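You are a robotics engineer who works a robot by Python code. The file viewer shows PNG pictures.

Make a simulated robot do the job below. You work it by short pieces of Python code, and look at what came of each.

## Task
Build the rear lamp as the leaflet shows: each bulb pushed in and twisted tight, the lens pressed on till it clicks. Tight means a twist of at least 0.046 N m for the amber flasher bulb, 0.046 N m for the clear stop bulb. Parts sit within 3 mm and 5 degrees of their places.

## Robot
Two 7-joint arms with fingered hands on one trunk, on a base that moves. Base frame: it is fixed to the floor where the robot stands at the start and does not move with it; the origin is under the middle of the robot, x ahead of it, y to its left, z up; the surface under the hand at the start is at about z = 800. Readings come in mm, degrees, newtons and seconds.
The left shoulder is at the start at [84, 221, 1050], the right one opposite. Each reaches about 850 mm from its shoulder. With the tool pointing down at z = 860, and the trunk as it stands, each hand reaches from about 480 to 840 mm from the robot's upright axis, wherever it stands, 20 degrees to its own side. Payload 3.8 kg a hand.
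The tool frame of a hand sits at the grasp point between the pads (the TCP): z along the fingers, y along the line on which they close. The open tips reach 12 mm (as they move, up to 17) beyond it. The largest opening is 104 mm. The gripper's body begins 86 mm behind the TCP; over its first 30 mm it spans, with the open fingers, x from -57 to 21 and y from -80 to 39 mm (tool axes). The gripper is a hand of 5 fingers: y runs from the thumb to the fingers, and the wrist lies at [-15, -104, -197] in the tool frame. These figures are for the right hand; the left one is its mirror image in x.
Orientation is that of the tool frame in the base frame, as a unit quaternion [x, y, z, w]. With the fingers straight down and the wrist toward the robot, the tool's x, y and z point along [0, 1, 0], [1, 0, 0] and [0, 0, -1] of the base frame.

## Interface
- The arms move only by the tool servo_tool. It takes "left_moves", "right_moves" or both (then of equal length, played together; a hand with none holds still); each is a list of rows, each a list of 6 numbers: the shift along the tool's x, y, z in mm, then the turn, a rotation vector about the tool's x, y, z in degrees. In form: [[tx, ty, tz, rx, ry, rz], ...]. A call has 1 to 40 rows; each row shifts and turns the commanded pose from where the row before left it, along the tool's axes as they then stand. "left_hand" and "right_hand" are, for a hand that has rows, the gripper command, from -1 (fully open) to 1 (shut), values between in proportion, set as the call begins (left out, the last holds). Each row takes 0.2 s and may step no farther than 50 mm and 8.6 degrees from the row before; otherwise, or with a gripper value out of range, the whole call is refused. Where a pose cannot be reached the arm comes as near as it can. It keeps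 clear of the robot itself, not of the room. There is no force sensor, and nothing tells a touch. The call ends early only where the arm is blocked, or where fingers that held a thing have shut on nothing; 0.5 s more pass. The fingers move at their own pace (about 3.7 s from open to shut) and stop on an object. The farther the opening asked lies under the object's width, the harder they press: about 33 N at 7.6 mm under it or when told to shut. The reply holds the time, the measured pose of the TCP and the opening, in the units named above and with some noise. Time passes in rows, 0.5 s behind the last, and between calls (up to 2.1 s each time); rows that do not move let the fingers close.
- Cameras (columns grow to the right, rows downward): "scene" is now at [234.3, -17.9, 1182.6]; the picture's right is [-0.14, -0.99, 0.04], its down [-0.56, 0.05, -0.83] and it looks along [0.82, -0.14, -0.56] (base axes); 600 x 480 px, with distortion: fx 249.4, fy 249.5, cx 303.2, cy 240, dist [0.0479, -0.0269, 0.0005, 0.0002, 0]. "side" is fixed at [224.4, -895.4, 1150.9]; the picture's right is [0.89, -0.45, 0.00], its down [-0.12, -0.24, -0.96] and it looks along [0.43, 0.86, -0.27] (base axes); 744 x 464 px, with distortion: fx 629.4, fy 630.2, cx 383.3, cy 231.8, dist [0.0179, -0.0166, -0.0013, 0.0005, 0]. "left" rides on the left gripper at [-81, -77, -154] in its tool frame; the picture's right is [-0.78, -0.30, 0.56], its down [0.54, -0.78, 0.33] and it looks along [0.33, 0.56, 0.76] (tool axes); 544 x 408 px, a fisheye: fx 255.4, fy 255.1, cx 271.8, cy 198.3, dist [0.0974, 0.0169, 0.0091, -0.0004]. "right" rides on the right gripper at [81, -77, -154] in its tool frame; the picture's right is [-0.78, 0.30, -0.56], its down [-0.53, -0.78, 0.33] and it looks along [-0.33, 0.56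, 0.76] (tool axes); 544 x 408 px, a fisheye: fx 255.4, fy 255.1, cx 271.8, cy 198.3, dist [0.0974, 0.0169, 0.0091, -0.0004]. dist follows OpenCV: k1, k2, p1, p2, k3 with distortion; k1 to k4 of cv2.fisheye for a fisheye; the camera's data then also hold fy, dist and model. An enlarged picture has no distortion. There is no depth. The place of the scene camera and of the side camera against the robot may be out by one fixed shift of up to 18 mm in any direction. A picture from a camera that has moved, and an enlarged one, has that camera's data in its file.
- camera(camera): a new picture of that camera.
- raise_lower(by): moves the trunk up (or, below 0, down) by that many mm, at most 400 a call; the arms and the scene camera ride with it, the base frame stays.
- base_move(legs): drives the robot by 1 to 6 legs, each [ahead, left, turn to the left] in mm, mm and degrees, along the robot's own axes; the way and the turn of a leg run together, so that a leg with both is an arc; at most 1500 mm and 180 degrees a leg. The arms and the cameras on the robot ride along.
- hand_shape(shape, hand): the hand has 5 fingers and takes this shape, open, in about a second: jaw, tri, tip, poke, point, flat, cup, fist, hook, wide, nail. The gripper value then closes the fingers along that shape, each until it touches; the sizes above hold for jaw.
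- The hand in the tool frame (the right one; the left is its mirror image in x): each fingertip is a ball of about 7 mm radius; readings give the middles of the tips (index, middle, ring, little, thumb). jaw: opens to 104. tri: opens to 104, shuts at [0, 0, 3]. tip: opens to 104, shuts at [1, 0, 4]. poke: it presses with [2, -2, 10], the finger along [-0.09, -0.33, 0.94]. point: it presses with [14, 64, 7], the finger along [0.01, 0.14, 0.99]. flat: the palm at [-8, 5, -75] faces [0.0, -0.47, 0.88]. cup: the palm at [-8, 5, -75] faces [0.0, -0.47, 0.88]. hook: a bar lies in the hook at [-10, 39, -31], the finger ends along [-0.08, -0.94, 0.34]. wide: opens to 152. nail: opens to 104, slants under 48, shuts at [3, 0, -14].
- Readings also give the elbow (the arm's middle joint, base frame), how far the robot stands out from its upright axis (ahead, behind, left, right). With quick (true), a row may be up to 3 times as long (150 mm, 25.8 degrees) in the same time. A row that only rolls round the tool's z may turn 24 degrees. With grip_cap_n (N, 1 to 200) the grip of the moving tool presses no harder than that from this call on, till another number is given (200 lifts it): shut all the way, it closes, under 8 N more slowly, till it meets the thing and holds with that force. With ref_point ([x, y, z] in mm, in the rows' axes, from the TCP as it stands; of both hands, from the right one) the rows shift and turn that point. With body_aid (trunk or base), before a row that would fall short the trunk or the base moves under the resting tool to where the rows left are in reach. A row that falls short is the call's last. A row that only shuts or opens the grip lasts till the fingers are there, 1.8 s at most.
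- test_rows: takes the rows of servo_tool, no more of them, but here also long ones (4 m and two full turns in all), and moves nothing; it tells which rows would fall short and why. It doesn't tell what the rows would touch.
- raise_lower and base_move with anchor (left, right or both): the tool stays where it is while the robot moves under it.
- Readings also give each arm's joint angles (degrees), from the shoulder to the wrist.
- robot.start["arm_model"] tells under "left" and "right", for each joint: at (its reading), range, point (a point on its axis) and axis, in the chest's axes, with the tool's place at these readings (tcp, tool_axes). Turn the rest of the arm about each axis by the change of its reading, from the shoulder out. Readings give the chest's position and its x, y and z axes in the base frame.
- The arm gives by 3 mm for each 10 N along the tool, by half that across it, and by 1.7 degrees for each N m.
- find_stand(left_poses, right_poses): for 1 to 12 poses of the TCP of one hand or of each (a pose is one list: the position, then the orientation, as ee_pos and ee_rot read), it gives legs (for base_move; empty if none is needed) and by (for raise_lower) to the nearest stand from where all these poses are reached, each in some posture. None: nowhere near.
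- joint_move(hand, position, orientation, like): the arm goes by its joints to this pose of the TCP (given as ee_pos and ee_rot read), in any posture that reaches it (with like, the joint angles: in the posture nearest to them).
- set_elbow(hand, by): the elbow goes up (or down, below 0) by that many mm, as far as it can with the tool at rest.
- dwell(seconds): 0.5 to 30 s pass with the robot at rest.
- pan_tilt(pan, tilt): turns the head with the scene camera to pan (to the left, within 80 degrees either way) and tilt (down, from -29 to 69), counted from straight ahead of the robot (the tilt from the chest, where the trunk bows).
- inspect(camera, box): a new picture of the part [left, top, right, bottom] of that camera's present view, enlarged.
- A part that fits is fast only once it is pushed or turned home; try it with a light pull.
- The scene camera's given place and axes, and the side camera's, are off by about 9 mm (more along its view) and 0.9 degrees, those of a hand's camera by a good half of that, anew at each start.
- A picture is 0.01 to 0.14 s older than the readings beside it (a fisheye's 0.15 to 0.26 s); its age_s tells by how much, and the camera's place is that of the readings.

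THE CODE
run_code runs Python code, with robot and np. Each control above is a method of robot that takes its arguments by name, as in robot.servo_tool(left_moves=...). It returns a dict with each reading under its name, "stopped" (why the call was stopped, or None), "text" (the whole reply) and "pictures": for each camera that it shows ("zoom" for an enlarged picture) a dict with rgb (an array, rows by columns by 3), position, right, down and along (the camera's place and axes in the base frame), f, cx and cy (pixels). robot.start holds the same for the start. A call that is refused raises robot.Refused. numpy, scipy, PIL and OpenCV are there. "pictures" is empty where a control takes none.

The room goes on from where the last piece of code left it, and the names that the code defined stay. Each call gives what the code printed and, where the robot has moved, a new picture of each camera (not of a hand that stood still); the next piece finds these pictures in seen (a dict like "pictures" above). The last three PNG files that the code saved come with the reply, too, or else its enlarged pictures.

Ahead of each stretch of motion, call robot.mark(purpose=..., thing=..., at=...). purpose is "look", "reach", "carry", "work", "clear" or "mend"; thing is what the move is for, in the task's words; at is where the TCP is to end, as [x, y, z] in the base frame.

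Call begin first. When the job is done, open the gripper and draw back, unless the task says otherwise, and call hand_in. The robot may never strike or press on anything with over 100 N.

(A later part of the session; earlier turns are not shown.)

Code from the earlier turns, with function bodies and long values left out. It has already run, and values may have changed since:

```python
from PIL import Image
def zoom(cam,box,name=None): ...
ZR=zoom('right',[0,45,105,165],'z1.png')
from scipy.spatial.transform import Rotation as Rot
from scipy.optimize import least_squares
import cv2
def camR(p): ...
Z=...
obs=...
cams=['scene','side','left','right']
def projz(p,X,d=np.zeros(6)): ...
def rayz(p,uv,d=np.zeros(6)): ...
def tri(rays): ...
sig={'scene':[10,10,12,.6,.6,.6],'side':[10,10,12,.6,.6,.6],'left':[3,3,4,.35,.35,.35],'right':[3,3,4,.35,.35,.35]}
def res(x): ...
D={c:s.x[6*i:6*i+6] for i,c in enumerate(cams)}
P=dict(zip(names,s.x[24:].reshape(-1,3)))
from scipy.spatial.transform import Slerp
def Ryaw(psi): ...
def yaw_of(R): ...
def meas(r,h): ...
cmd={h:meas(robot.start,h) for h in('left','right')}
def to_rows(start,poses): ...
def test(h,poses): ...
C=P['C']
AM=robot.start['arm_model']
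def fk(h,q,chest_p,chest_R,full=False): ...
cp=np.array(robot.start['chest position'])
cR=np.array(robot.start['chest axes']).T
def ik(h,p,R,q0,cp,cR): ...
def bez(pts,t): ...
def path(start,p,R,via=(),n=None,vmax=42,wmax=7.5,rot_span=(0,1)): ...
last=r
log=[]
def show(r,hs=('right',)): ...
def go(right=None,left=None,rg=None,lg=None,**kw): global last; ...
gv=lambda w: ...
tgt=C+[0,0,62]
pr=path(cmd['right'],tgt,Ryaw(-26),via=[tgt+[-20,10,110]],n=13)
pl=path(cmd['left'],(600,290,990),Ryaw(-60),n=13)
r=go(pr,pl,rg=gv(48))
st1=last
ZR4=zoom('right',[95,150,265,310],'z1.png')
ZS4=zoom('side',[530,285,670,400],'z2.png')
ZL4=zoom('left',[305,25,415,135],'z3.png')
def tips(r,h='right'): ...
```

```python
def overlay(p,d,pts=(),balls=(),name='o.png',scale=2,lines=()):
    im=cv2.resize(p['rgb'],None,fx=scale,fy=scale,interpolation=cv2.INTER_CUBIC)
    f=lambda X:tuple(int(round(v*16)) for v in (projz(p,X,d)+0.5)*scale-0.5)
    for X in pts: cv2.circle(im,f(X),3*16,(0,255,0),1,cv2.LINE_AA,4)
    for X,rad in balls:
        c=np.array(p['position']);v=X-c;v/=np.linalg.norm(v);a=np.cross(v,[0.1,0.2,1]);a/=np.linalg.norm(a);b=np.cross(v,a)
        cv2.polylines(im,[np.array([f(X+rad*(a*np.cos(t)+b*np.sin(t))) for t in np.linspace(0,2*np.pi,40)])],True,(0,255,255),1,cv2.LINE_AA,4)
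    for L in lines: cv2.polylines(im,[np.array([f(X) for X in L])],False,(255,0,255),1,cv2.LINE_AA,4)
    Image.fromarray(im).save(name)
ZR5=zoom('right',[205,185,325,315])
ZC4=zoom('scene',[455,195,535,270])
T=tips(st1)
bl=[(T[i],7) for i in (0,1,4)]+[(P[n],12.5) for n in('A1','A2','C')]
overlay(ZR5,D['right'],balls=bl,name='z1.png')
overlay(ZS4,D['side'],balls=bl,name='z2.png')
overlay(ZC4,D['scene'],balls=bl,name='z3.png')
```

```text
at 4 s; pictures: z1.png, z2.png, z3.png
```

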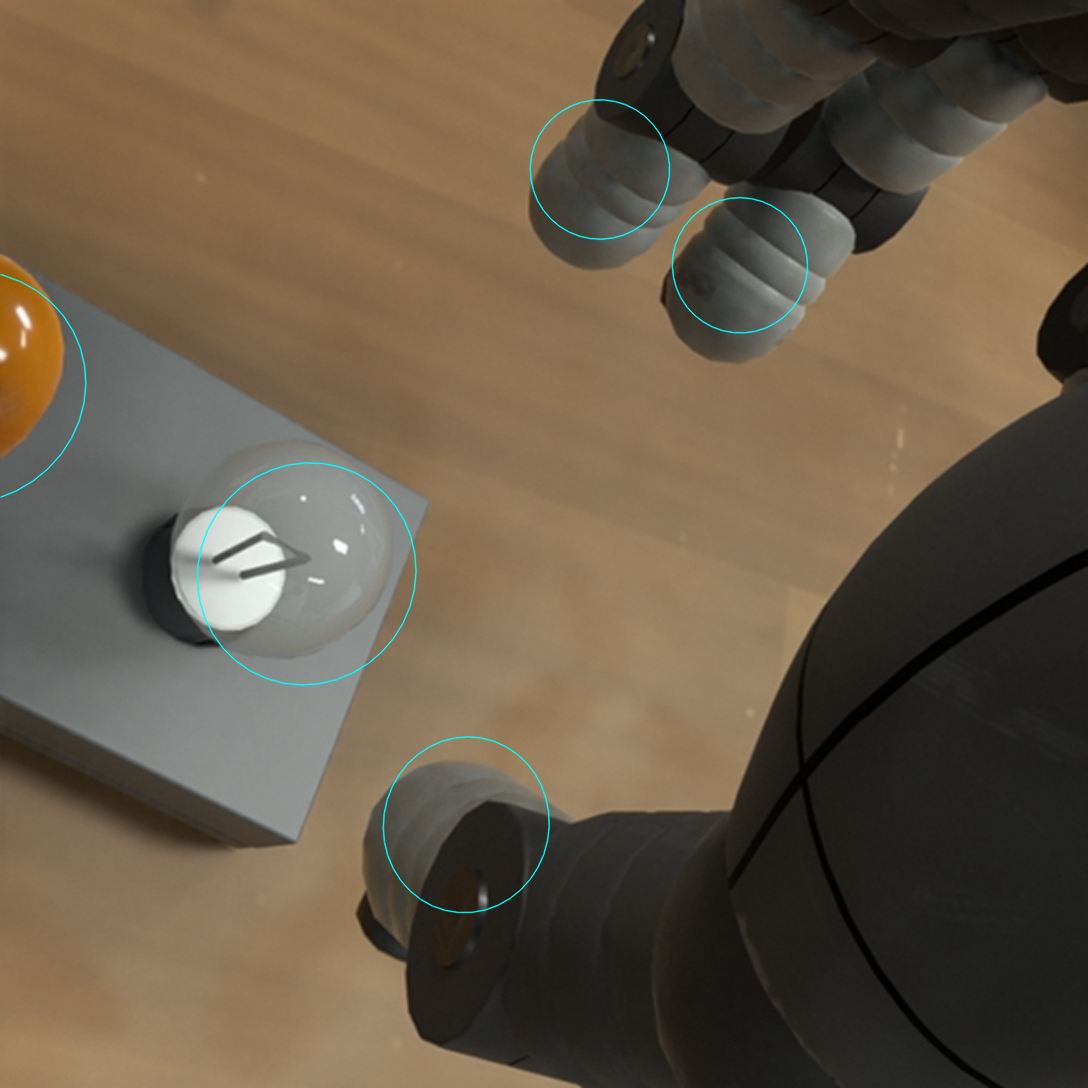

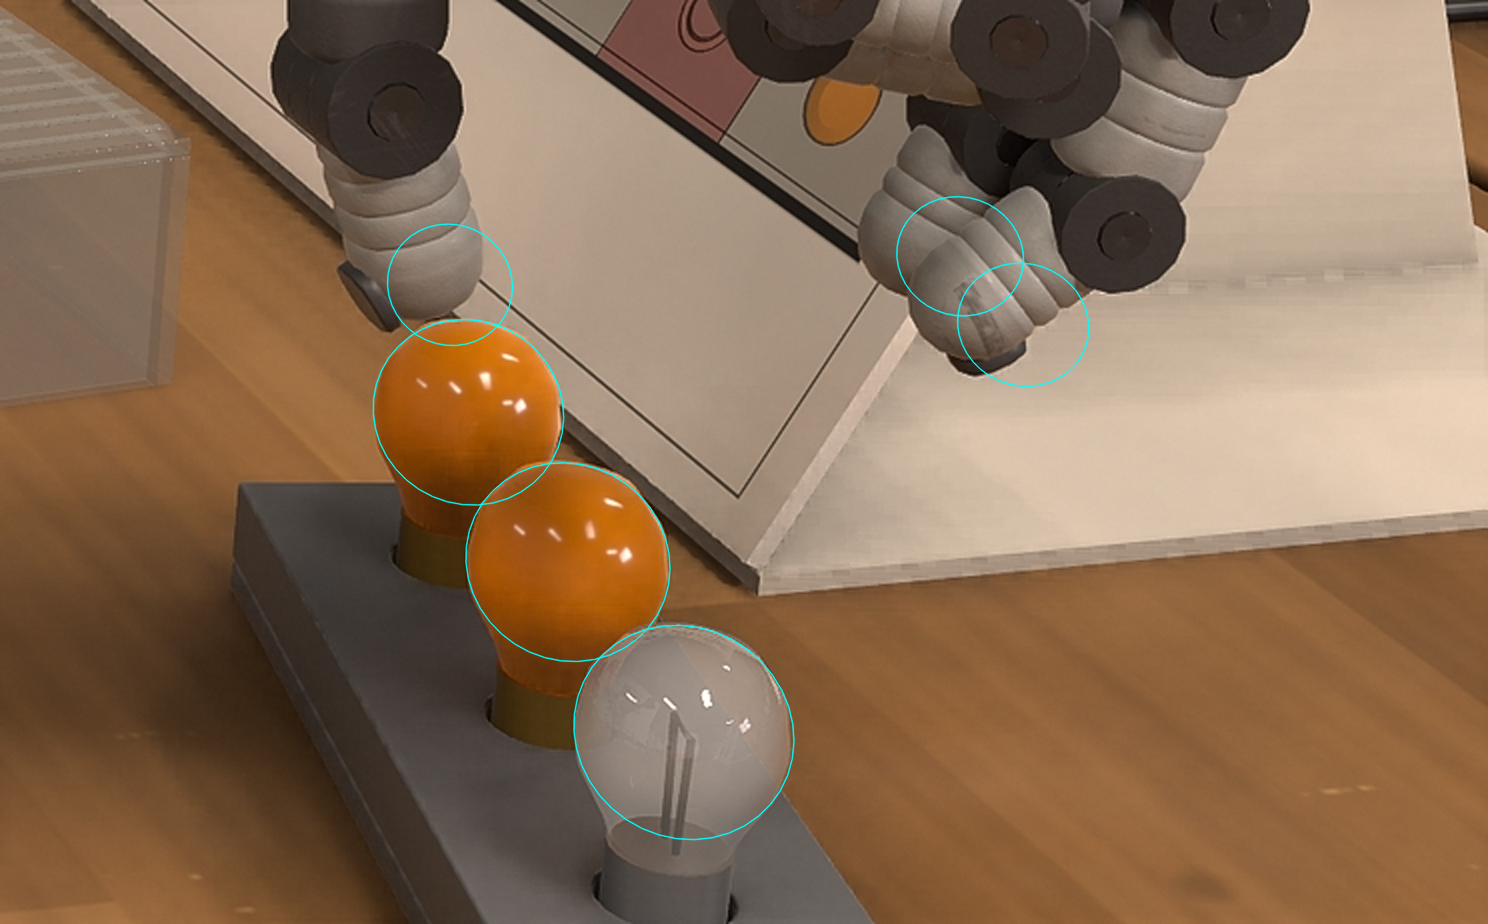

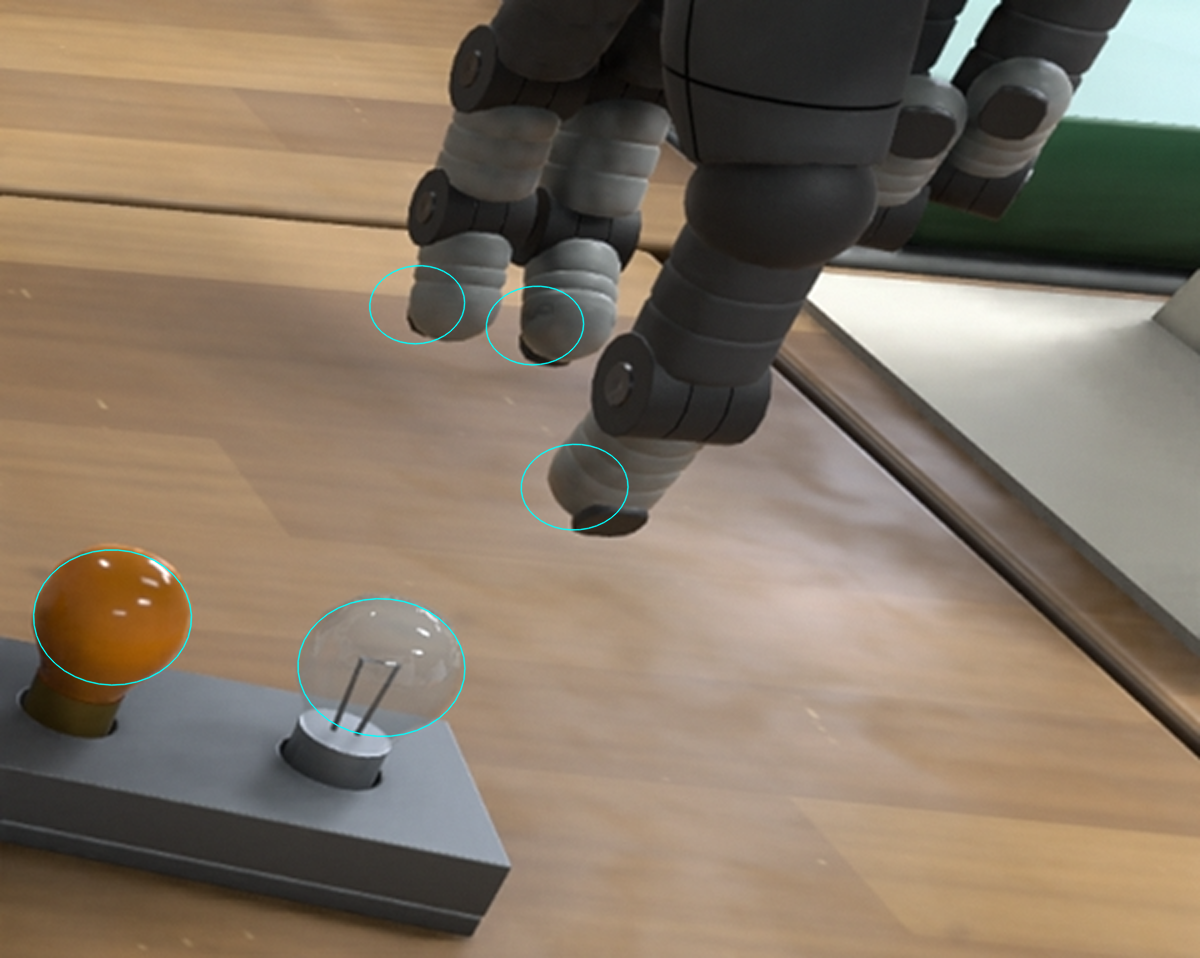

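```python
Z={k:(v[0],v[1],0) for k,v in Z.items()}
Z.update(ZR4=(ZR4,'right',1),ZR5=(ZR5,'right',1),ZS4=(ZS4,'side',1),ZC4=(ZC4,'scene',1),ZL4=(ZL4,'left',1))
for n,uv in dict(A1=(201,180),A2=(336,254),C=(452,319),KNL=(62,225),KFL=(162,105),KFR=(502,303),KNR=(456,420)).items(): obs[n]['ZR4']=uv
for n,uv in dict(S1=(221.5,396.5),S2=(261,272),S3=(298,153.5),HNL=(270,467),HFL=(124,473),HFR=(249,99),HNR=(394,57)).items(): obs[n]['ZL4']=uv
known=[]  # (zoom key, point, uv, sigma px)
T=tips(st1);p_,R_=meas(st1,'right');T[0]=p_+R_@[8.8,31.3,3.6];T[1]=p_+R_@[-8.8,31.4,3.9]
for k,uvs,sg in (('ZR5',[(298.5,101),(366.5,148),(225,423)],3),('ZS4',[(461,116.5),(486.5,148.5),(209,129)],3),('ZC4',[(227.5,150.5),(283.5,161.5),(301.5,239)],2.5)):
    for i,uv in zip((0,1,4),uvs): known.append((k,T[i].copy(),uv,sg))
groups=[['S1','S2','S3'],['HNL','HFL','HFR','HNR'],['A1','A2','C'],['rNL','rFL','rFR','rNR','LNL','LFL','LFR','LNR'],['KNL','KFL','KFR','KNR']]
def bundle():
    global D,P,E
    names=list(obs);snaps=sorted({(v[1],v[2]) for v in Z.values() if v[1] in('left','right')})
    ns=len(snaps)
    byz={}
    for i,n in enumerate(names):
        for k,uv in obs[n].items(): byz.setdefault(k,[]).append((i,uv))
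    def un(x):
        return {c:x[6*i:6*i+6] for i,c in enumerate(cams)},{s_:x[24+6*i:30+6*i] for i,s_ in enumerate(snaps)},x[24+6*ns:].reshape(-1,3)
    def res(x):
        D,E,X=un(x);r=[]
        dd=lambda k:D[Z[k][1]]+E.get((Z[k][1],Z[k][2]),0)
        for k,l in byz.items(): r.append(((projz(Z[k][0],X[[i for i,_ in l]],dd(k))-np.array([u for _,u in l]))/1.5).ravel())
        for k,Xk,uv,sg in known: r.append((projz(Z[k][0],Xk,dd(k))-uv)/sg)
        for c in cams: r.append(D[c]/sig[c])
        for e in E.values(): r.append(e/[.4,.4,.4,.08,.08,.08])
        Pn=dict(zip(names,X))
        for grp in groups:
            z=np.array([Pn[g][2] for g in grp]); r.append((z-z.mean())/0.3)
        return np.concatenate(r)
    X0=np.array([P[n] if n in P else tri([rayz(Z[k][0],uv,D[Z[k][1]]) for k,uv in obs[n].items()]) for n in names])
    s=least_squares(res,np.r_[np.concatenate([D[c] for c in cams]),np.zeros(6*ns),X0.ravel()],loss='soft_l1',x_scale='jac')
    D,E,X=un(s.x);P=dict(zip(names,X))
    print(D,'\n',E,'rms',np.sqrt(np.mean(s.fun**2)),np.abs(s.fun).max())
bundle()
for n in P: print(n,P[n])
```

```text
{'scene': array([-3.09, 13.7 ,  3.42,  0.25, -0.93, -0.36]), 'side': array([ 2.83,  8.7 ,  7.21,  0.08, -0.12, -0.29]), 'left': array([-4.36, -1.53, -4.45,  0.16, -0.  , -0.13]), 'right': array([ 0.75, -0.94,  5.07, -0.06, -0.09, -0.3 ])} 
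 {('left', 0): array([-0.08, -0.03, -0.05,  0.02, -0.01, -0.  ]), ('left', 1): array([ 0.03,  0.01,  0.02, -0.01,  0.01, -0.01]), ('right', 0): array([-0.11, -0.01, -0.03, -0.  , -0.03, -0.  ]), ('right', 1): array([ 0.13, -0.01,  0.06,  0.  ,  0.02, -0.01])} rms 0.5361920985640375 2.406179646049395
S1 [589.49  20.17 828.19]
S2 [574.36 -39.6  828.24]
S3 [559.13 -99.5  828.23]
HNL [569.54  63.84 831.  ]
HFL [628.53  48.48 830.88]
HFR [ 579.49 -143.7   830.92]
HNR [ 520.83 -128.5   831.14]
A1 [ 696.64 -407.71  839.85]
A2 [ 677.12 -448.28  839.82]
C [ 657.64 -488.77  839.89]
rNL [ 688.58 -182.79  841.78]
rFL [ 741.86 -190.93  841.86]
rFR [ 732.68 -251.64  841.81]
rNR [ 679.61 -243.62  841.77]
rNLb [ 688.75 -183.06  801.09]
rNRb [ 679.65 -243.79  801.06]
LNL [ 698.56 -118.95  841.71]
LFL [ 751.89 -126.6   841.7 ]
LFR [ 723.06 -315.96  841.61]
LNR [ 669.66 -307.75  841.48]
KNL [ 685.8  -375.3   817.19]
KFL [ 728.57 -395.89  817.21]
KFR [ 667.87 -521.36  817.25]
KNR [ 625.75 -500.49  817.21]
at 4 s; pictures: none, as the robot has not moved
```

```python
C=P['C']
base=[(C,Ryaw(-26)),(C+[0,0,70],Ryaw(-26))]
for S in ['S2','S1','S3']:
  for a0 in (90,60):
    q=P[S]+[0,0,22]
    angs=list(range(a0,-61,-15))
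    print(S,{i+4:a for i,a in enumerate(angs)},test('right',base+[(q+[0,0,50],Ryaw(a0))]+[(q,Ryaw(a)) for a in angs]).split('\n')[0])
print(last['right_elbow'])
```

```text
S2 {4: 90, 5: 75, 6: 60, 7: 45, 8: 30, 9: 15, 10: 0, 11: -15, 12: -30, 13: -45, 14: -60} right hand would fall short: row 11, 12, 13, 14 (row 11: joint 1, 2 at its end (1 is at the shoulder); short by 1.0 mm and 15.0 degrees; another posture of the arm reaches the last pose; with body_aid the robot looks for a place from which the rows are in reach)
S2 {4: 60, 5: 45, 6: 30, 7: 15, 8: 0, 9: -15, 10: -30, 11: -45, 12: -60} right hand would fall short: row 9, 10, 11, 12 (row 9: joint 1, 2 at its end (1 is at the shoulder); short by 1.0 mm and 15.0 degrees; another posture of the arm reaches the last pose; with body_aid the robot looks for a place from which the rows are in reach)
S1 {4: 90, 5: 75, 6: 60, 7: 45, 8: 30, 9: 15, 10: 0, 11: -15, 12: -30, 13: -45, 14: -60} right hand would fall short: row 3, 4, 5, 6, 7, 8, 9, 10, 11, 12, 13, 14 (row 3: joint 1, 2 at its end (1 is at the shoulder); short by 55.0 mm and 12.0 degrees; another posture of the arm reaches the last pose; with body_aid the robot looks for a place from which the rows are in reach)
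S1 {4: 60, 5: 45, 6: 30, 7: 15, 8: 0, 9: -15, 10: -30, 11: -45, 12: -60} right hand would fall short: row 3, 4, 5, 6, 7, 8, 9, 10, 11, 12 (row 3: joint 1, 2 at its end (1 is at the shoulder); short by 26.0 mm and 4.0 degrees; another posture of the arm reaches the last pose; with body_aid the robot looks for a place from which the rows are in reach)
S3 {4: 90, 5: 75, 6: 60, 7: 45, 8: 30, 9: 15, 10: 0, 11: -15, 12: -30, 13: -45, 14: -60} right hand would fall short: row 13, 14 (row 13: joint 1, 2 at its end (1 is at the shoulder); short by 2.0 mm and 9.0 degrees; another posture of the arm reaches the last pose; with body_aid the robot looks for a place from which the rows are in reach)
S3 {4: 60, 5: 45, 6: 30, 7: 15, 8: 0, 9: -15, 10: -30, 11: -45, 12: -60} right hand would fall short: row 11, 12 (row 11: joint 1, 2 at its end (1 is at the shoulder); short by 2.0 mm and 9.0 degrees; another posture of the arm reaches the last pose; with body_aid the robot looks for a place from which the rows are in reach)
[226.3, -451.4, 1167.5]
at 4 s; pictures: scene, side
```

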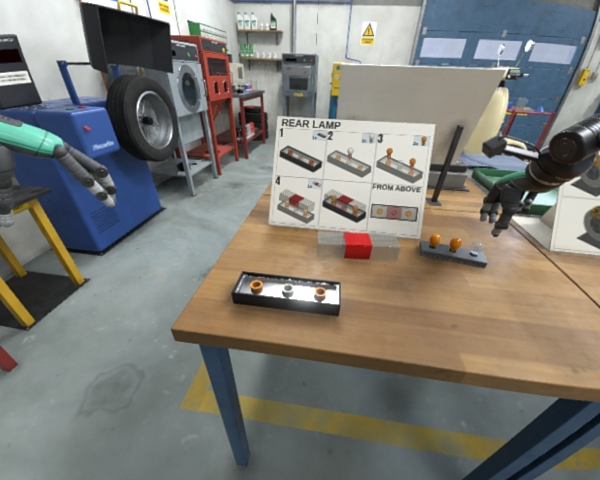

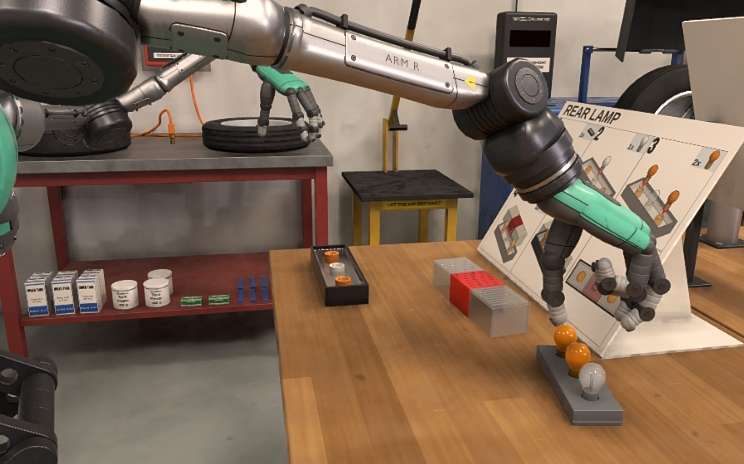

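```python
qn=np.array(last['right_joint angles'])
def ik_near(h,p,R,q0,w=0.01):
    rg=np.array(AM[h]['range'])
    def f(q):
        a,b=fk(h,q,cp,cR);return np.r_[a-p,3*np.degrees(Rot.from_matrix(R.T@b).as_rotvec()),w*(q-q0)]
    s=least_squares(f,np.clip(q0,rg[:,0]+.01,rg[:,1]-.01),bounds=(rg[:,0],rg[:,1]));return s.x,np.linalg.norm(s.fun[:6])
print(fk('right',qn,cp,cR)[0])
qa,e=ik_near('right',C+[0,0,80],Ryaw(-26),qn);print(qa,e)
for tp,a,like in ((P['S2']+[0,0,90],75,[91,37,-71,90,93,-68,-25]),(P['S2']+[0,0,90],60,[70,37,-55,97,65,-70,-6]),(C+[0,0,60],-26,[70,60,-40,76,49,-72,33])):
    qb,e=ik_near('right',tp,Ryaw(a),np.array(like,float));print(qb,e)
    for u in np.linspace(0,1,11):
        p,R=fk('right',qa+(qb-qa)*u,cp,cR);print('  ',p.round(0),R[:,2],round(yaw_of(R)))
# leaflet corners
for uv1,uv2 in (((0,0),(0,0)),):
    pass
print(robot.find_stand(right_poses=[list(map(float,np.r_[P['S1']+[0,0,20],Rot.from_matrix(Ryaw(60)).as_quat()]))])['text'])
```

```text
[ 649.94 -488.38  907.25]
[-28.7  127.63  27.4   73.05  99.46 -46.92  39.32] 0.0005169516129874644
[ 96.44  34.97 -67.62  87.44  97.37 -73.28 -25.09] 0.000494106625767753
   [ 658. -489.  920.] [ 0.  0. -1.] -26
   [ 601. -568.  930.] [-0.01  0.01 -1.  ] -30
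   [ 550. -609.  909.] [-0.03  0.08 -1.  ] -32
   [ 519. -611.  869.] [-0.05  0.18 -0.98] -29
   [ 513. -575.  825.] [-0.08  0.29 -0.96] -22
   [ 530. -508.  794.] [-0.12  0.37 -0.92] -10
   [ 558. -418.  785.] [-0.16  0.4  -0.9 ] 4
   [ 585. -317.  800.] [-0.2   0.38 -0.9 ] 20
   [ 598. -214.  835.] [-0.2   0.29 -0.93] 38
   [ 594. -119.  878.] [-0.14  0.16 -0.98] 57
   [574. -40. 918.] [-0.  0. -1.] 75
[ 82.71  30.87 -49.79  94.59  75.73 -81.56  -7.09] 0.0010045328245029137
   [ 658. -489.  920.] [ 0.  0. -1.] -26
   [ 602. -563.  924.] [-0.02  0.01 -1.  ] -31
   [ 552. -602.  902.] [-0.05  0.07 -1.  ] -32
   [ 519. -604.  862.] [-0.08  0.15 -0.99] -31
   [ 509. -572.  819.] [-0.11  0.24 -0.96] -25
   [ 521. -510.  786.] [-0.15  0.31 -0.94] -15
   [ 546. -426.  773.] [-0.2   0.35 -0.92] -3
   [ 573. -329.  785.] [-0.22  0.32 -0.92] 12
   [ 590. -228.  819.] [-0.21  0.25 -0.94] 27
   [ 592. -129.  866.] [-0.14  0.14 -0.98] 44
   [574. -40. 918.] [-0.  0. -1.] 60
[ 77.63  57.91 -39.49  73.81  48.94 -78.52  29.83] 0.0007369837102353958
   [ 658. -489.  920.] [ 0.  0. -1.] -26
   [ 618. -571.  950.] [ 0.03 -0.05 -1.  ] -33
   [ 573. -634.  959.] [ 0.04 -0.06 -1.  ] -39
   [ 533. -675.  948.] [ 0.03 -0.04 -1.  ] -44
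   [ 507. -694.  922.] [ 0.02 -0.   -1.  ] -46
   [ 498. -694.  891.] [ 0.01  0.04 -1.  ] -47
   [ 509. -675.  863.] [-0.    0.09 -1.  ] -46
   [ 535. -642.  845.] [-0.02  0.11 -0.99] -42
   [ 573. -597.  844.] [-0.03  0.11 -0.99] -38
   [ 616. -545.  862.] [-0.02  0.07 -1.  ] -32
   [ 658. -489.  900.] [ 0.  0. -1.] -26
legs: []
by: 0.0
at 4 s; pictures: scene, side
```

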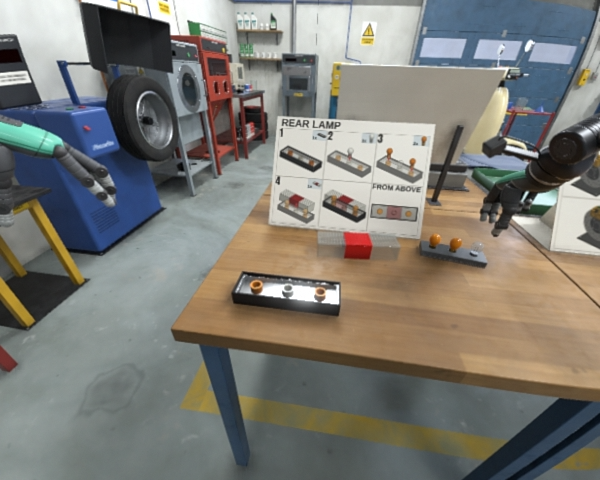

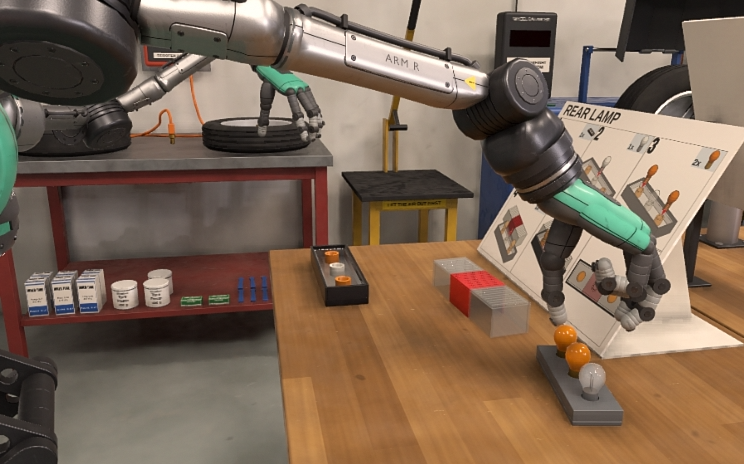

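```python
def ik_c(h,p,R,q0,cp,cR,w=0.01):
    rg=np.array(AM[h]['range'])+[3,-3]
    def f(q):
        a,b=fk(h,q,cp,cR);return np.r_[a-p,3*np.degrees(Rot.from_matrix(R.T@b).as_rotvec()),w*(q-q0)]
    s=least_squares(f,np.clip(q0,rg[:,0]+.01,rg[:,1]-.01),bounds=(rg[:,0],rg[:,1]),max_nfev=25);return s.x,np.linalg.norm(s.fun[:6])
for turn in (0,18):
    Rz=Rot.from_euler('z',turn,degrees=True).as_matrix()
    for S in ['S1','S3']:
        q=np.array([-45,130,45,90,110,-50,-30.]);out=[]
        for a in range(120,-91,-30):
            q,e=ik_c('right',P[S]+[0,0,20],Ryaw(a),q,Rz@cp,Rz@cR);print(turn,S,a,q.round(0),round(e,1),fk('right',q,Rz@cp,Rz@cR,True)[3].round(0))
    for n in ('A1','A2'):
        print(n,ik_c('right',P[n],Ryaw(-26),qn,Rz@cp,Rz@cR))
```

```text
0 S1 120 [-63. 144.  72.  89. 137. -51. -83.] 75.3 [ 332. -370. 1094.]
0 S1 90 [-63. 144.  72.  91. 127. -41. -50.] 45.8 [ 332. -370. 1094.]
0 S1 60 [-63. 144.  73.  97.  98. -36.  -0.] 27.3 [ 332. -370. 1094.]
0 S1 30 [-63. 144.  74. 104.  68. -45.  51.] 29.9 [ 332. -370. 1095.]
0 S1 0 [-63. 144.  75. 109.  57. -58.  85.] 51.8 [ 332. -370. 1095.]
0 S1 -30 [-63. 144.  76. 111.  59. -70. 110.] 82.4 [ 332. -370. 1096.]
0 S1 -60 [-63. 144.  78. 110.  67. -78. 133.] 113.1 [ 332. -369. 1097.]
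0 S1 -90 [-63. 144.  79. 106.  81. -83. 156.] 137.5 [ 332. -369. 1098.]
0 S3 120 [-63. 144.  71.  77. 140. -74. -90.] 13.2 [ 332. -370. 1093.]
0 S3 90 [-59. 138.  67.  87. 135. -57. -62.] 0.0 [ 313. -395. 1104.]
0 S3 60 [-46. 135.  53. 102. 120. -35. -21.] 0.0 [ 288. -410. 1143.]
0 S3 30 [-37. 140.  44. 112.  84. -33.  44.] 0.0 [ 282. -394. 1179.]
0 S3 0 [-41. 144.  51. 114.  68. -55.  86.] 0.0 [ 300. -374. 1176.]
0 S3 -30 [-63. 144.  76. 110.  61. -88. 106.] 6.0 [ 332. -370. 1096.]
0 S3 -60 [-63. 144.  77. 108.  68. -96. 129.] 38.0 [ 332. -369. 1097.]
0 S3 -90 [ -63.  144.   78.  103.   81. -100.  153.] 63.9 [ 332. -369. 1097.]
A1 (array([-44.49, 136.06,  35.06,  72.15,  90.  , -42.4 ,  56.57]), np.float64(0.005580858865177035))
A2 (array([-39.  , 133.48,  26.48,  74.  ,  94.67, -37.98,  51.94]), np.float64(0.0010910266356750997))
18 S1 120 [-58. 138.  63.  77. 144. -70. -83.] 0.0 [ 418. -283. 1106.]
18 S1 90 [-49. 130.  55.  94. 135. -47. -51.] 0.0 [ 394. -325. 1124.]
18 S1 60 [-33. 133.  36. 107. 114. -28.  -1.] 0.0 [ 374. -323. 1176.]
18 S1 30 [-29. 139.  34. 115.  76. -35.  65.] 0.0 [ 370. -302. 1201.]
18 S1 0 [-34. 144.  42. 114.  71. -58.  98.] 0.0 [ 387. -271. 1196.]
18 S1 -30 [-55. 144.  66. 106.  69. -91. 117.] 0.0 [ 423. -253. 1125.]
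18 S1 -60 [ -63.  144.   76.  100.   74. -104.  138.] 23.6 [ 430. -249. 1096.]
18 S1 -90 [ -63.  144.   77.   94.   87. -107.  162.] 46.0 [ 430. -249. 1096.]
18 S3 120 [-51. 117.  58.  91. 138. -75. -87.] 0.0 [ 364. -376. 1099.]
18 S3 90 [-45. 106.  55. 104. 126. -58. -55.] 0.0 [ 325. -415. 1087.]
18 S3 60 [-40.  98.  52. 118.  99. -48. -11.] 0.0 [ 296. -437. 1073.]
18 S3 30 [-39.  98.  52. 127.  69. -55.  40.] 0.0 [ 294. -438. 1072.]
18 S3 0 [-41. 107.  53. 130.  57. -72.  81.] 0.0 [ 326. -413. 1095.]
18 S3 -30 [-44. 120.  56. 126.  63. -89. 113.] 0.0 [ 366. -366. 1121.]
18 S3 -60 [ -48.  131.   58.  115.   77. -101.  138.] 0.0 [ 395. -318. 1133.]
18 S3 -90 [ -51.  138.   59.  101.   93. -108.  160.] 0.0 [ 411. -284. 1132.]
A1 (array([ -2.68, 102.1 ,   4.78,  87.86,  71.39, -52.87,  56.43]), np.float64(0.015448032798386217))
A2 (array([  9.22, 112.47, -18.98,  87.87,  83.7 , -40.19,  53.55]), np.float64(0.02081879500862309))
at 4 s; pictures: none, as the robot has not moved
```

```python
Rg=Ryaw(-26)
off=cmd['right'][0]-meas(last,'right')[0]
tgt=P['C']-Rg@[0,1,4.2]+off*0.7
robot.mark(purpose='reach',thing='clear stop bulb',at=[float(v) for v in tgt])
r=go(path(cmd['right'],tgt,Rg,via=[tgt+[0,0,35]],n=5))
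def look(cam,X,half,name=None):
    p=robot.camera(camera=cam)['pictures'][cam]
    R=camR(p);d=D[cam];c=np.array(p['position'])+R@d[:3];R=R@Rot.from_rotvec(np.radians(d[3:])).as_matrix()
    q=((np.asarray(X,float)-c)@R).reshape(1,1,3);K=np.array([[p['f'],0,p['cx']],[0,p['fy'],p['cy']],[0,0,1]])
    fn=cv2.fisheye.projectPoints if p['model']=='fisheye' else cv2.projectPoints
    uv=fn(q,np.zeros(3),np.zeros(3),K,np.array(p['dist'],float))[0].ravel()
    H,W=p['rgb'].shape[:2];hv=half if cam in('left','right') else half*H/W
    u=np.clip(uv[0],half,W-half);v=np.clip(uv[1],hv,H-hv)
    return zoom(cam,[int(u-half),int(v-hv),int(u+half),int(v+hv)],name)
T=tips(r);bl=[(T[i],7) for i in (0,1,4)]+[(P[n],12.6) for n in('A1','A2','C')]
ZR6=look('right',P['C'],50);overlay(ZR6,D['right'],balls=bl,name='z1.png')
ZS6=look('side',P['C'],62);overlay(ZS6,D['side'],balls=bl,name='z2.png')
```

```text
t 5.5 stopped None chest [44.6, -0.1, 1060.3]
right pos [ 655.4 -489.5  843. ] cmd [ 657.35 -488.25  844.75] yaw -26.0 rot err [ 0.16 -0.04 -0.01] gap 46.9 
 tips [[9.9, 31.3, 3.6], [-9.0, 31.4, 3.9], [-25.1, -7.3, -55.0], [-36.1, -8.3, -62.4], [0.3, -32.0, 3.2]] 
 q [-35.6, 127.2, 25.0, 75.1, 94.6, -38.3, 46.0]
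at 6 s; pictures: scene, right, side, z1.png, z2.png
```

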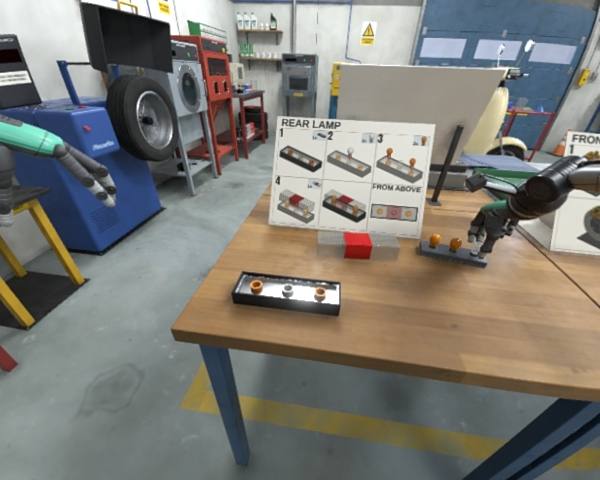

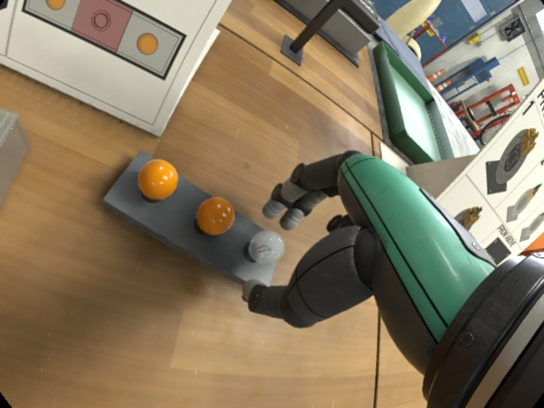

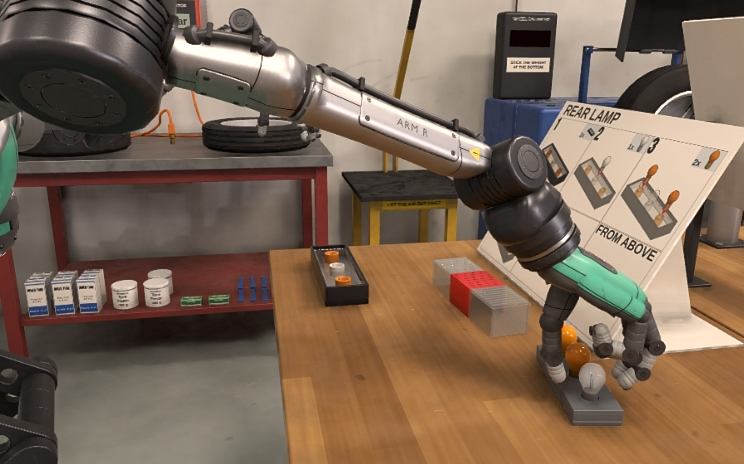

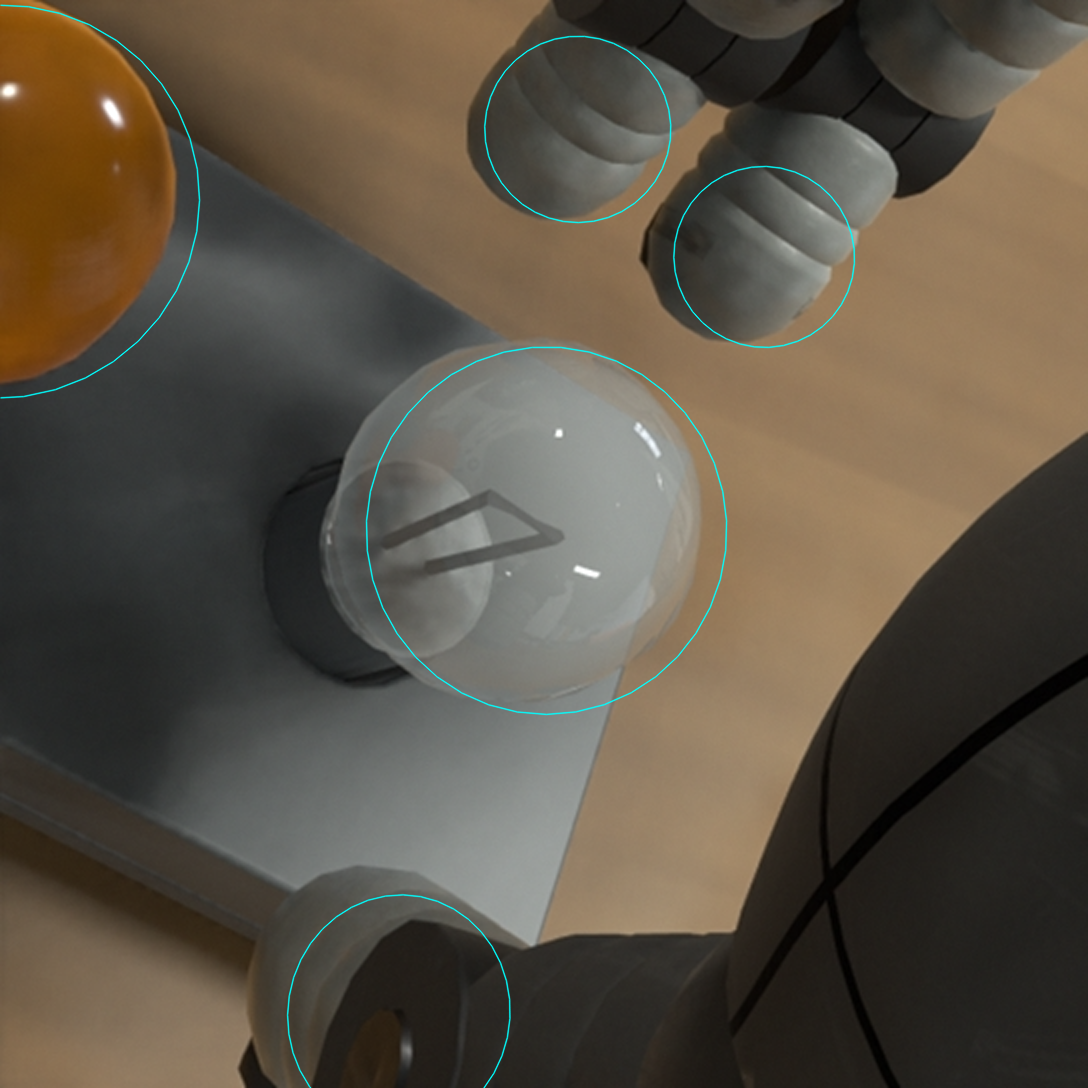

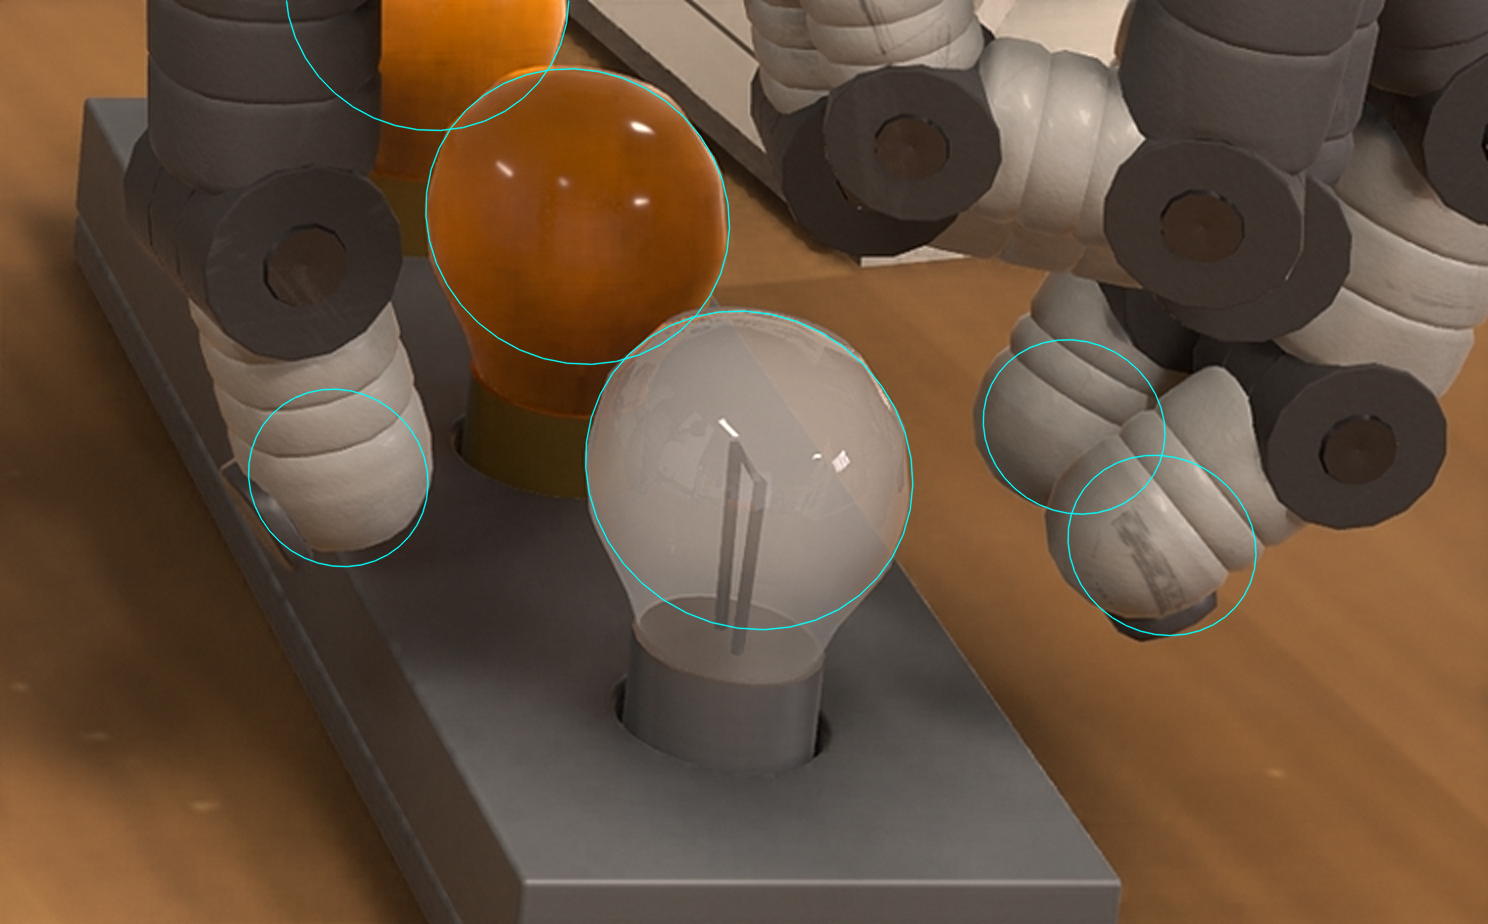

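```python
rr=robot.camera(camera='right');print(rr.keys());print(rr['text'])
for st,z in((robot.start,ZR),(st1,ZR5),(last,ZR6),(last,last['pictures'].get('right',ZR6)),(last,seen['right'])):
    p,R=meas(st,'right');print(R.T@(z['position']-p),(R.T@camR(z)).ravel()*100)
```

```text
dict_keys(['stopped', 'text', 'taken', 'pictures'])
taken
[  81.8  -76.4 -153.9] [-77.65 -53.49 -33.31  29.63 -77.65  55.61 -55.61  33.31  76.14]
[  81.7   -76.   -154.64] [-77.63 -53.48 -33.38  29.67 -77.71  55.5  -55.62  33.18  76.2 ]
[  83.71  -76.1  -154.04] [-77.64 -53.51 -33.29  29.65 -77.63  55.63 -55.61  33.33  76.14]
[  83.71  -76.1  -154.04] [-77.64 -53.51 -33.29  29.65 -77.63  55.63 -55.61  33.33  76.14]
[  83.71  -76.1  -154.04] [-77.64 -53.51 -33.29  29.65 -77.63  55.63 -55.61  33.33  76.14]
at 6 s; pictures: none, as the robot has not moved
```

```python
st2=last;cmd2=cmd['right']
r=go([cmd['right']],rg=1,grip_cap_n=8)
ZR7=look('right',P['C'],50,'z1.png')
ZS7=look('side',P['C'],62,'z2.png')
```

```text
t 7.6 stopped None chest [44.5, -0.1, 1060.3]
right pos [ 655.3 -489.6  843. ] cmd [ 657.35 -488.25  844.75] yaw -26.0 rot err [ 0.16 -0.04 -0.01] gap 17.9 
 tips [[8.6, 12.5, 3.9], [-8.7, 14.1, 3.8], [-25.8, -7.0, -60.9], [-36.2, -7.4, -67.0], [0.1, -18.8, 3.2]] 
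 q [-35.5, 127.1, 25.0, 75.2, 94.6, -38.3, 46.0]
at 8 s; pictures: scene, right, side, z1.png, z2.png
```

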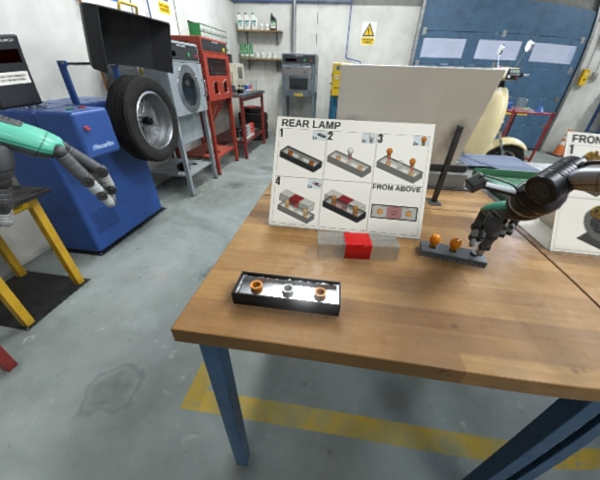

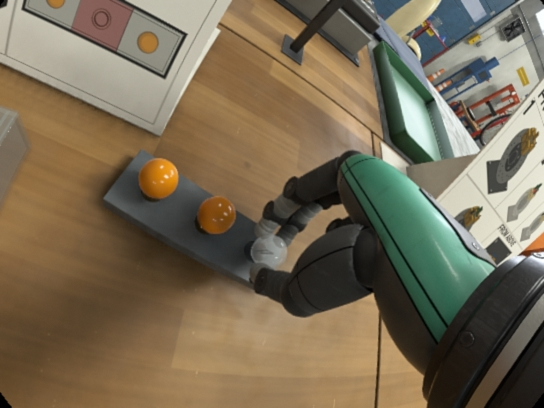

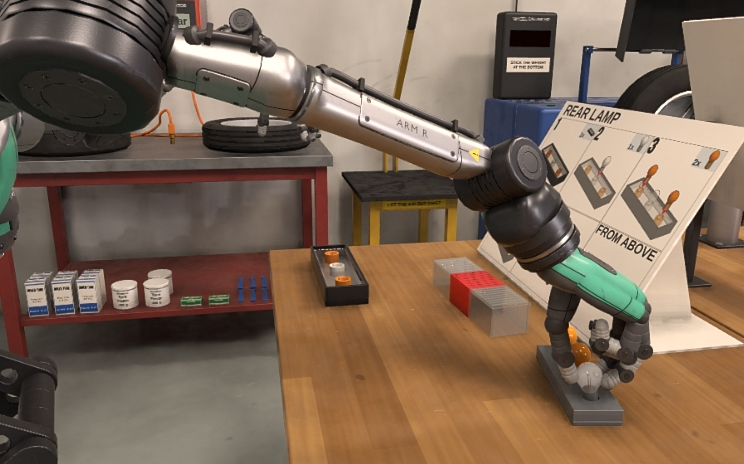

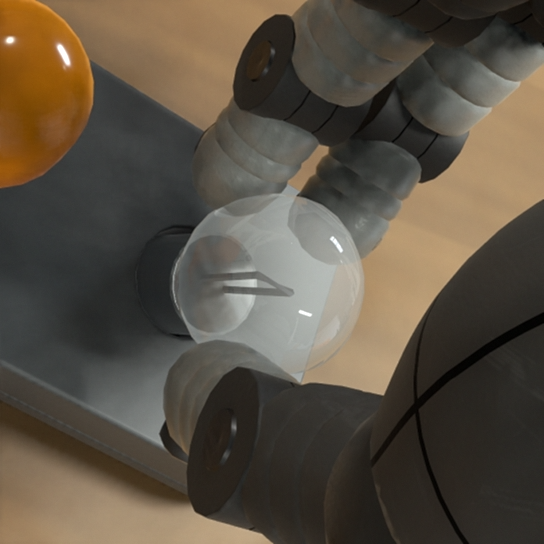

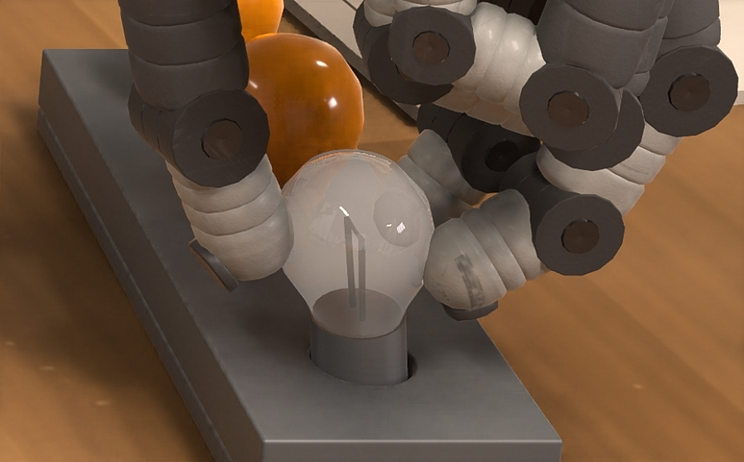

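```python
p,R=cmd['right']
tgt=p+[0,0,45]
robot.mark(purpose='carry',thing='clear stop bulb',at=[574,-40,850])
r=go([(p+[0,0,z],R) for z in (4,13,27,40,45)])
st3=r
Xc=P['C']+[0,0,33]
ZR8=look('right',Xc,46,'z1.png')
ZS8=look('side',Xc,62,'z2.png')
ZC8=look('scene',Xc,40,'z3.png')
```

```text
t 9.1 stopped None chest [44.6, -0.1, 1060.3]
right pos [ 656.5 -488.3  889.6] cmd [ 657.35 -488.25  889.75] yaw -26.0 rot err [ 0.16 -0.04 -0.01] gap 17.4 
 tips [[8.6, 12.5, 3.9], [-8.7, 14.1, 3.8], [-24.8, -5.6, -65.8], [-36.7, -6.2, -71.4], [0.1, -18.8, 3.2]] 
 q [-30.8, 126.8, 26.6, 74.7, 97.0, -43.9, 42.2]
at 9 s; pictures: scene, right, side, z1.png, z2.png, z3.png
```

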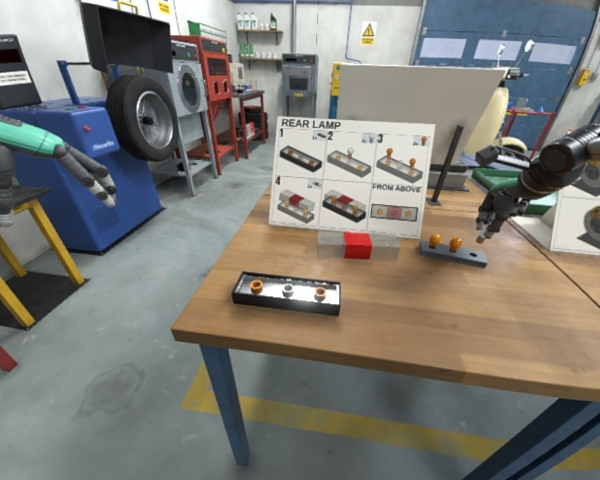

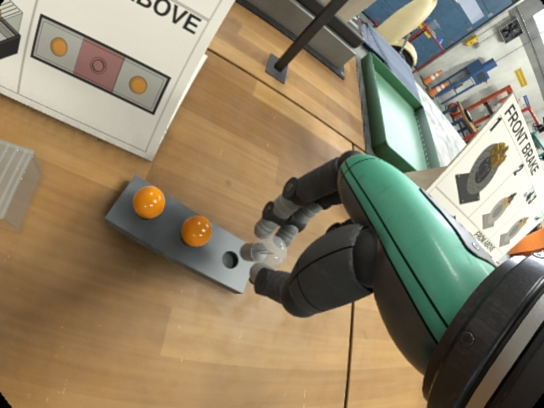

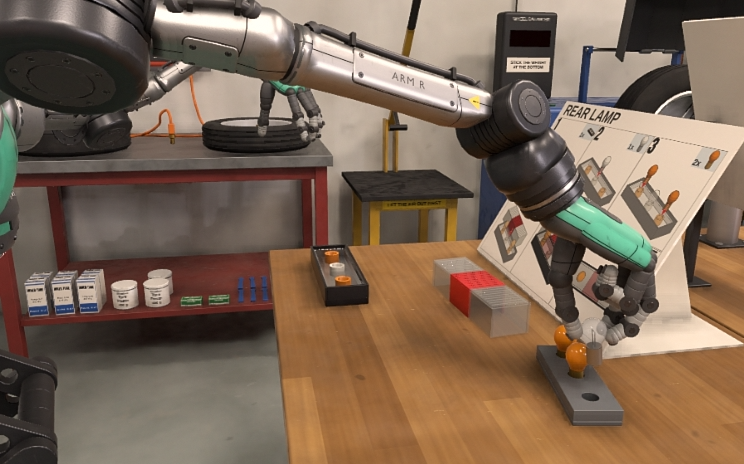

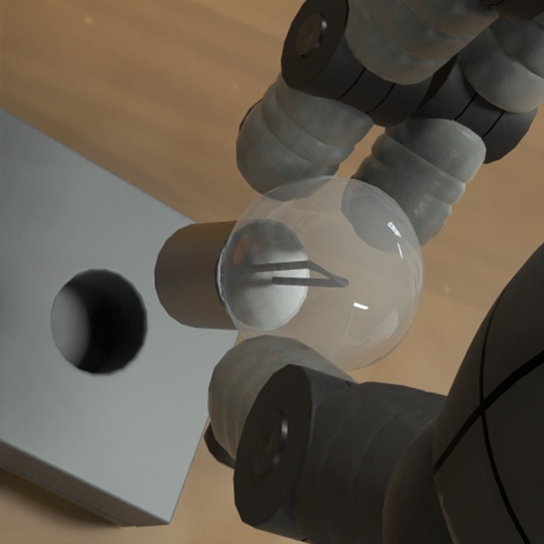

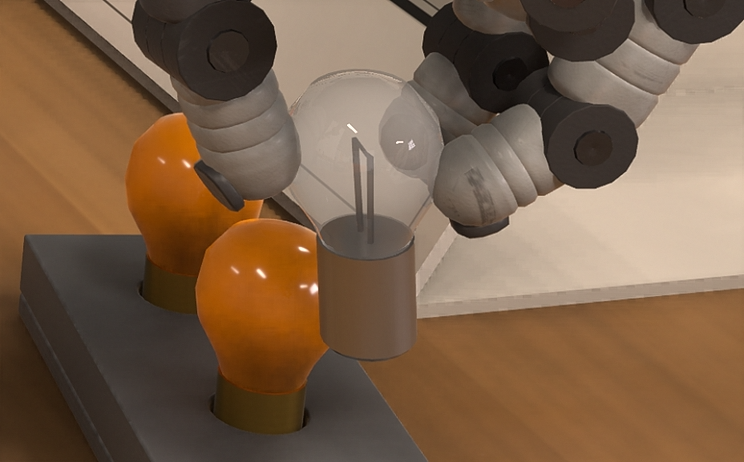

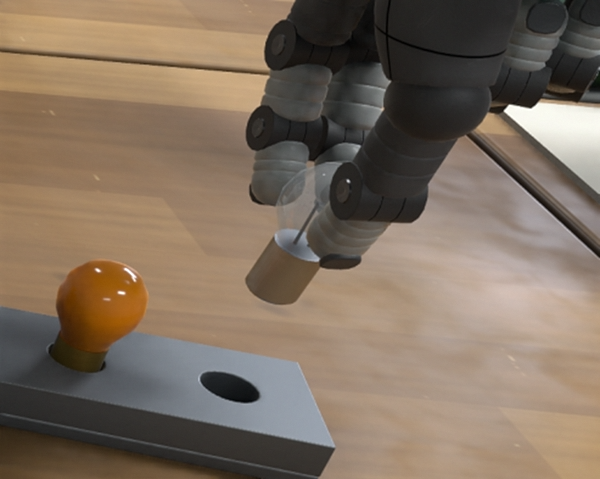

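```python
def tri3(l):
    rays=[rayz(z,uv,D[c]) for z,c,uv in l];X=tri(rays)
    print('  res',[round(float(np.linalg.norm(np.cross(X-c,v))),2) for c,v in rays]);return X
G=tri3([(ZS8,'side',(366,146)),(ZR8,'right',(325,273)),(ZC8,'scene',(321,197))])
B1=tri3([(ZS8,'side',(366,237.5)),(ZR8,'right',(263,276)),(ZC8,'scene',(298,246.5))])
B2=tri3([(ZS8,'side',(368.5,336)),(ZR8,'right',(198,275)),(ZC8,'scene',(272,286.5))])
p,R=meas(st3,'right')
for X in(G,B1,B2): print(X,R.T@(X-p))
print(R.T@(ZR8['position']-p))
def circ(c,a,r,n=48):
    a=a/np.linalg.norm(a);u=np.cross(a,[1,0.1,0]);u/=np.linalg.norm(u);v=np.cross(a,u)
    return [c+r*(u*np.cos(t)+v*np.sin(t)) for t in np.linspace(0,2*np.pi,n)]
ax=B2-G
for z,c,nm in((ZR8,'right','z1.png'),(ZS8,'side','z2.png'),(ZC8,'scene','z3.png')):
    overlay(z,D[c],balls=[(G,12.6)],lines=[circ(B1,ax,7.6),circ(B2,ax,7.6),[G,G+[0,0,-35]]],name=nm)
```

```text
res [0.94, 1.42, 1.74]
  res [0.26, 0.54, 0.48]
  res [0.46, 0.54, 0.75]
[ 655.61 -486.39  888.53] [ 1.33 -1.63  1.07]
[ 657.04 -487.3   871.68] [ 1.14  0.09 17.92]
[ 659.69 -487.64  854.4 ] [ 2.01  2.68 35.19]
[  82.42  -76.47 -153.34]
at 9 s; pictures: z1.png, z2.png, z3.png
```

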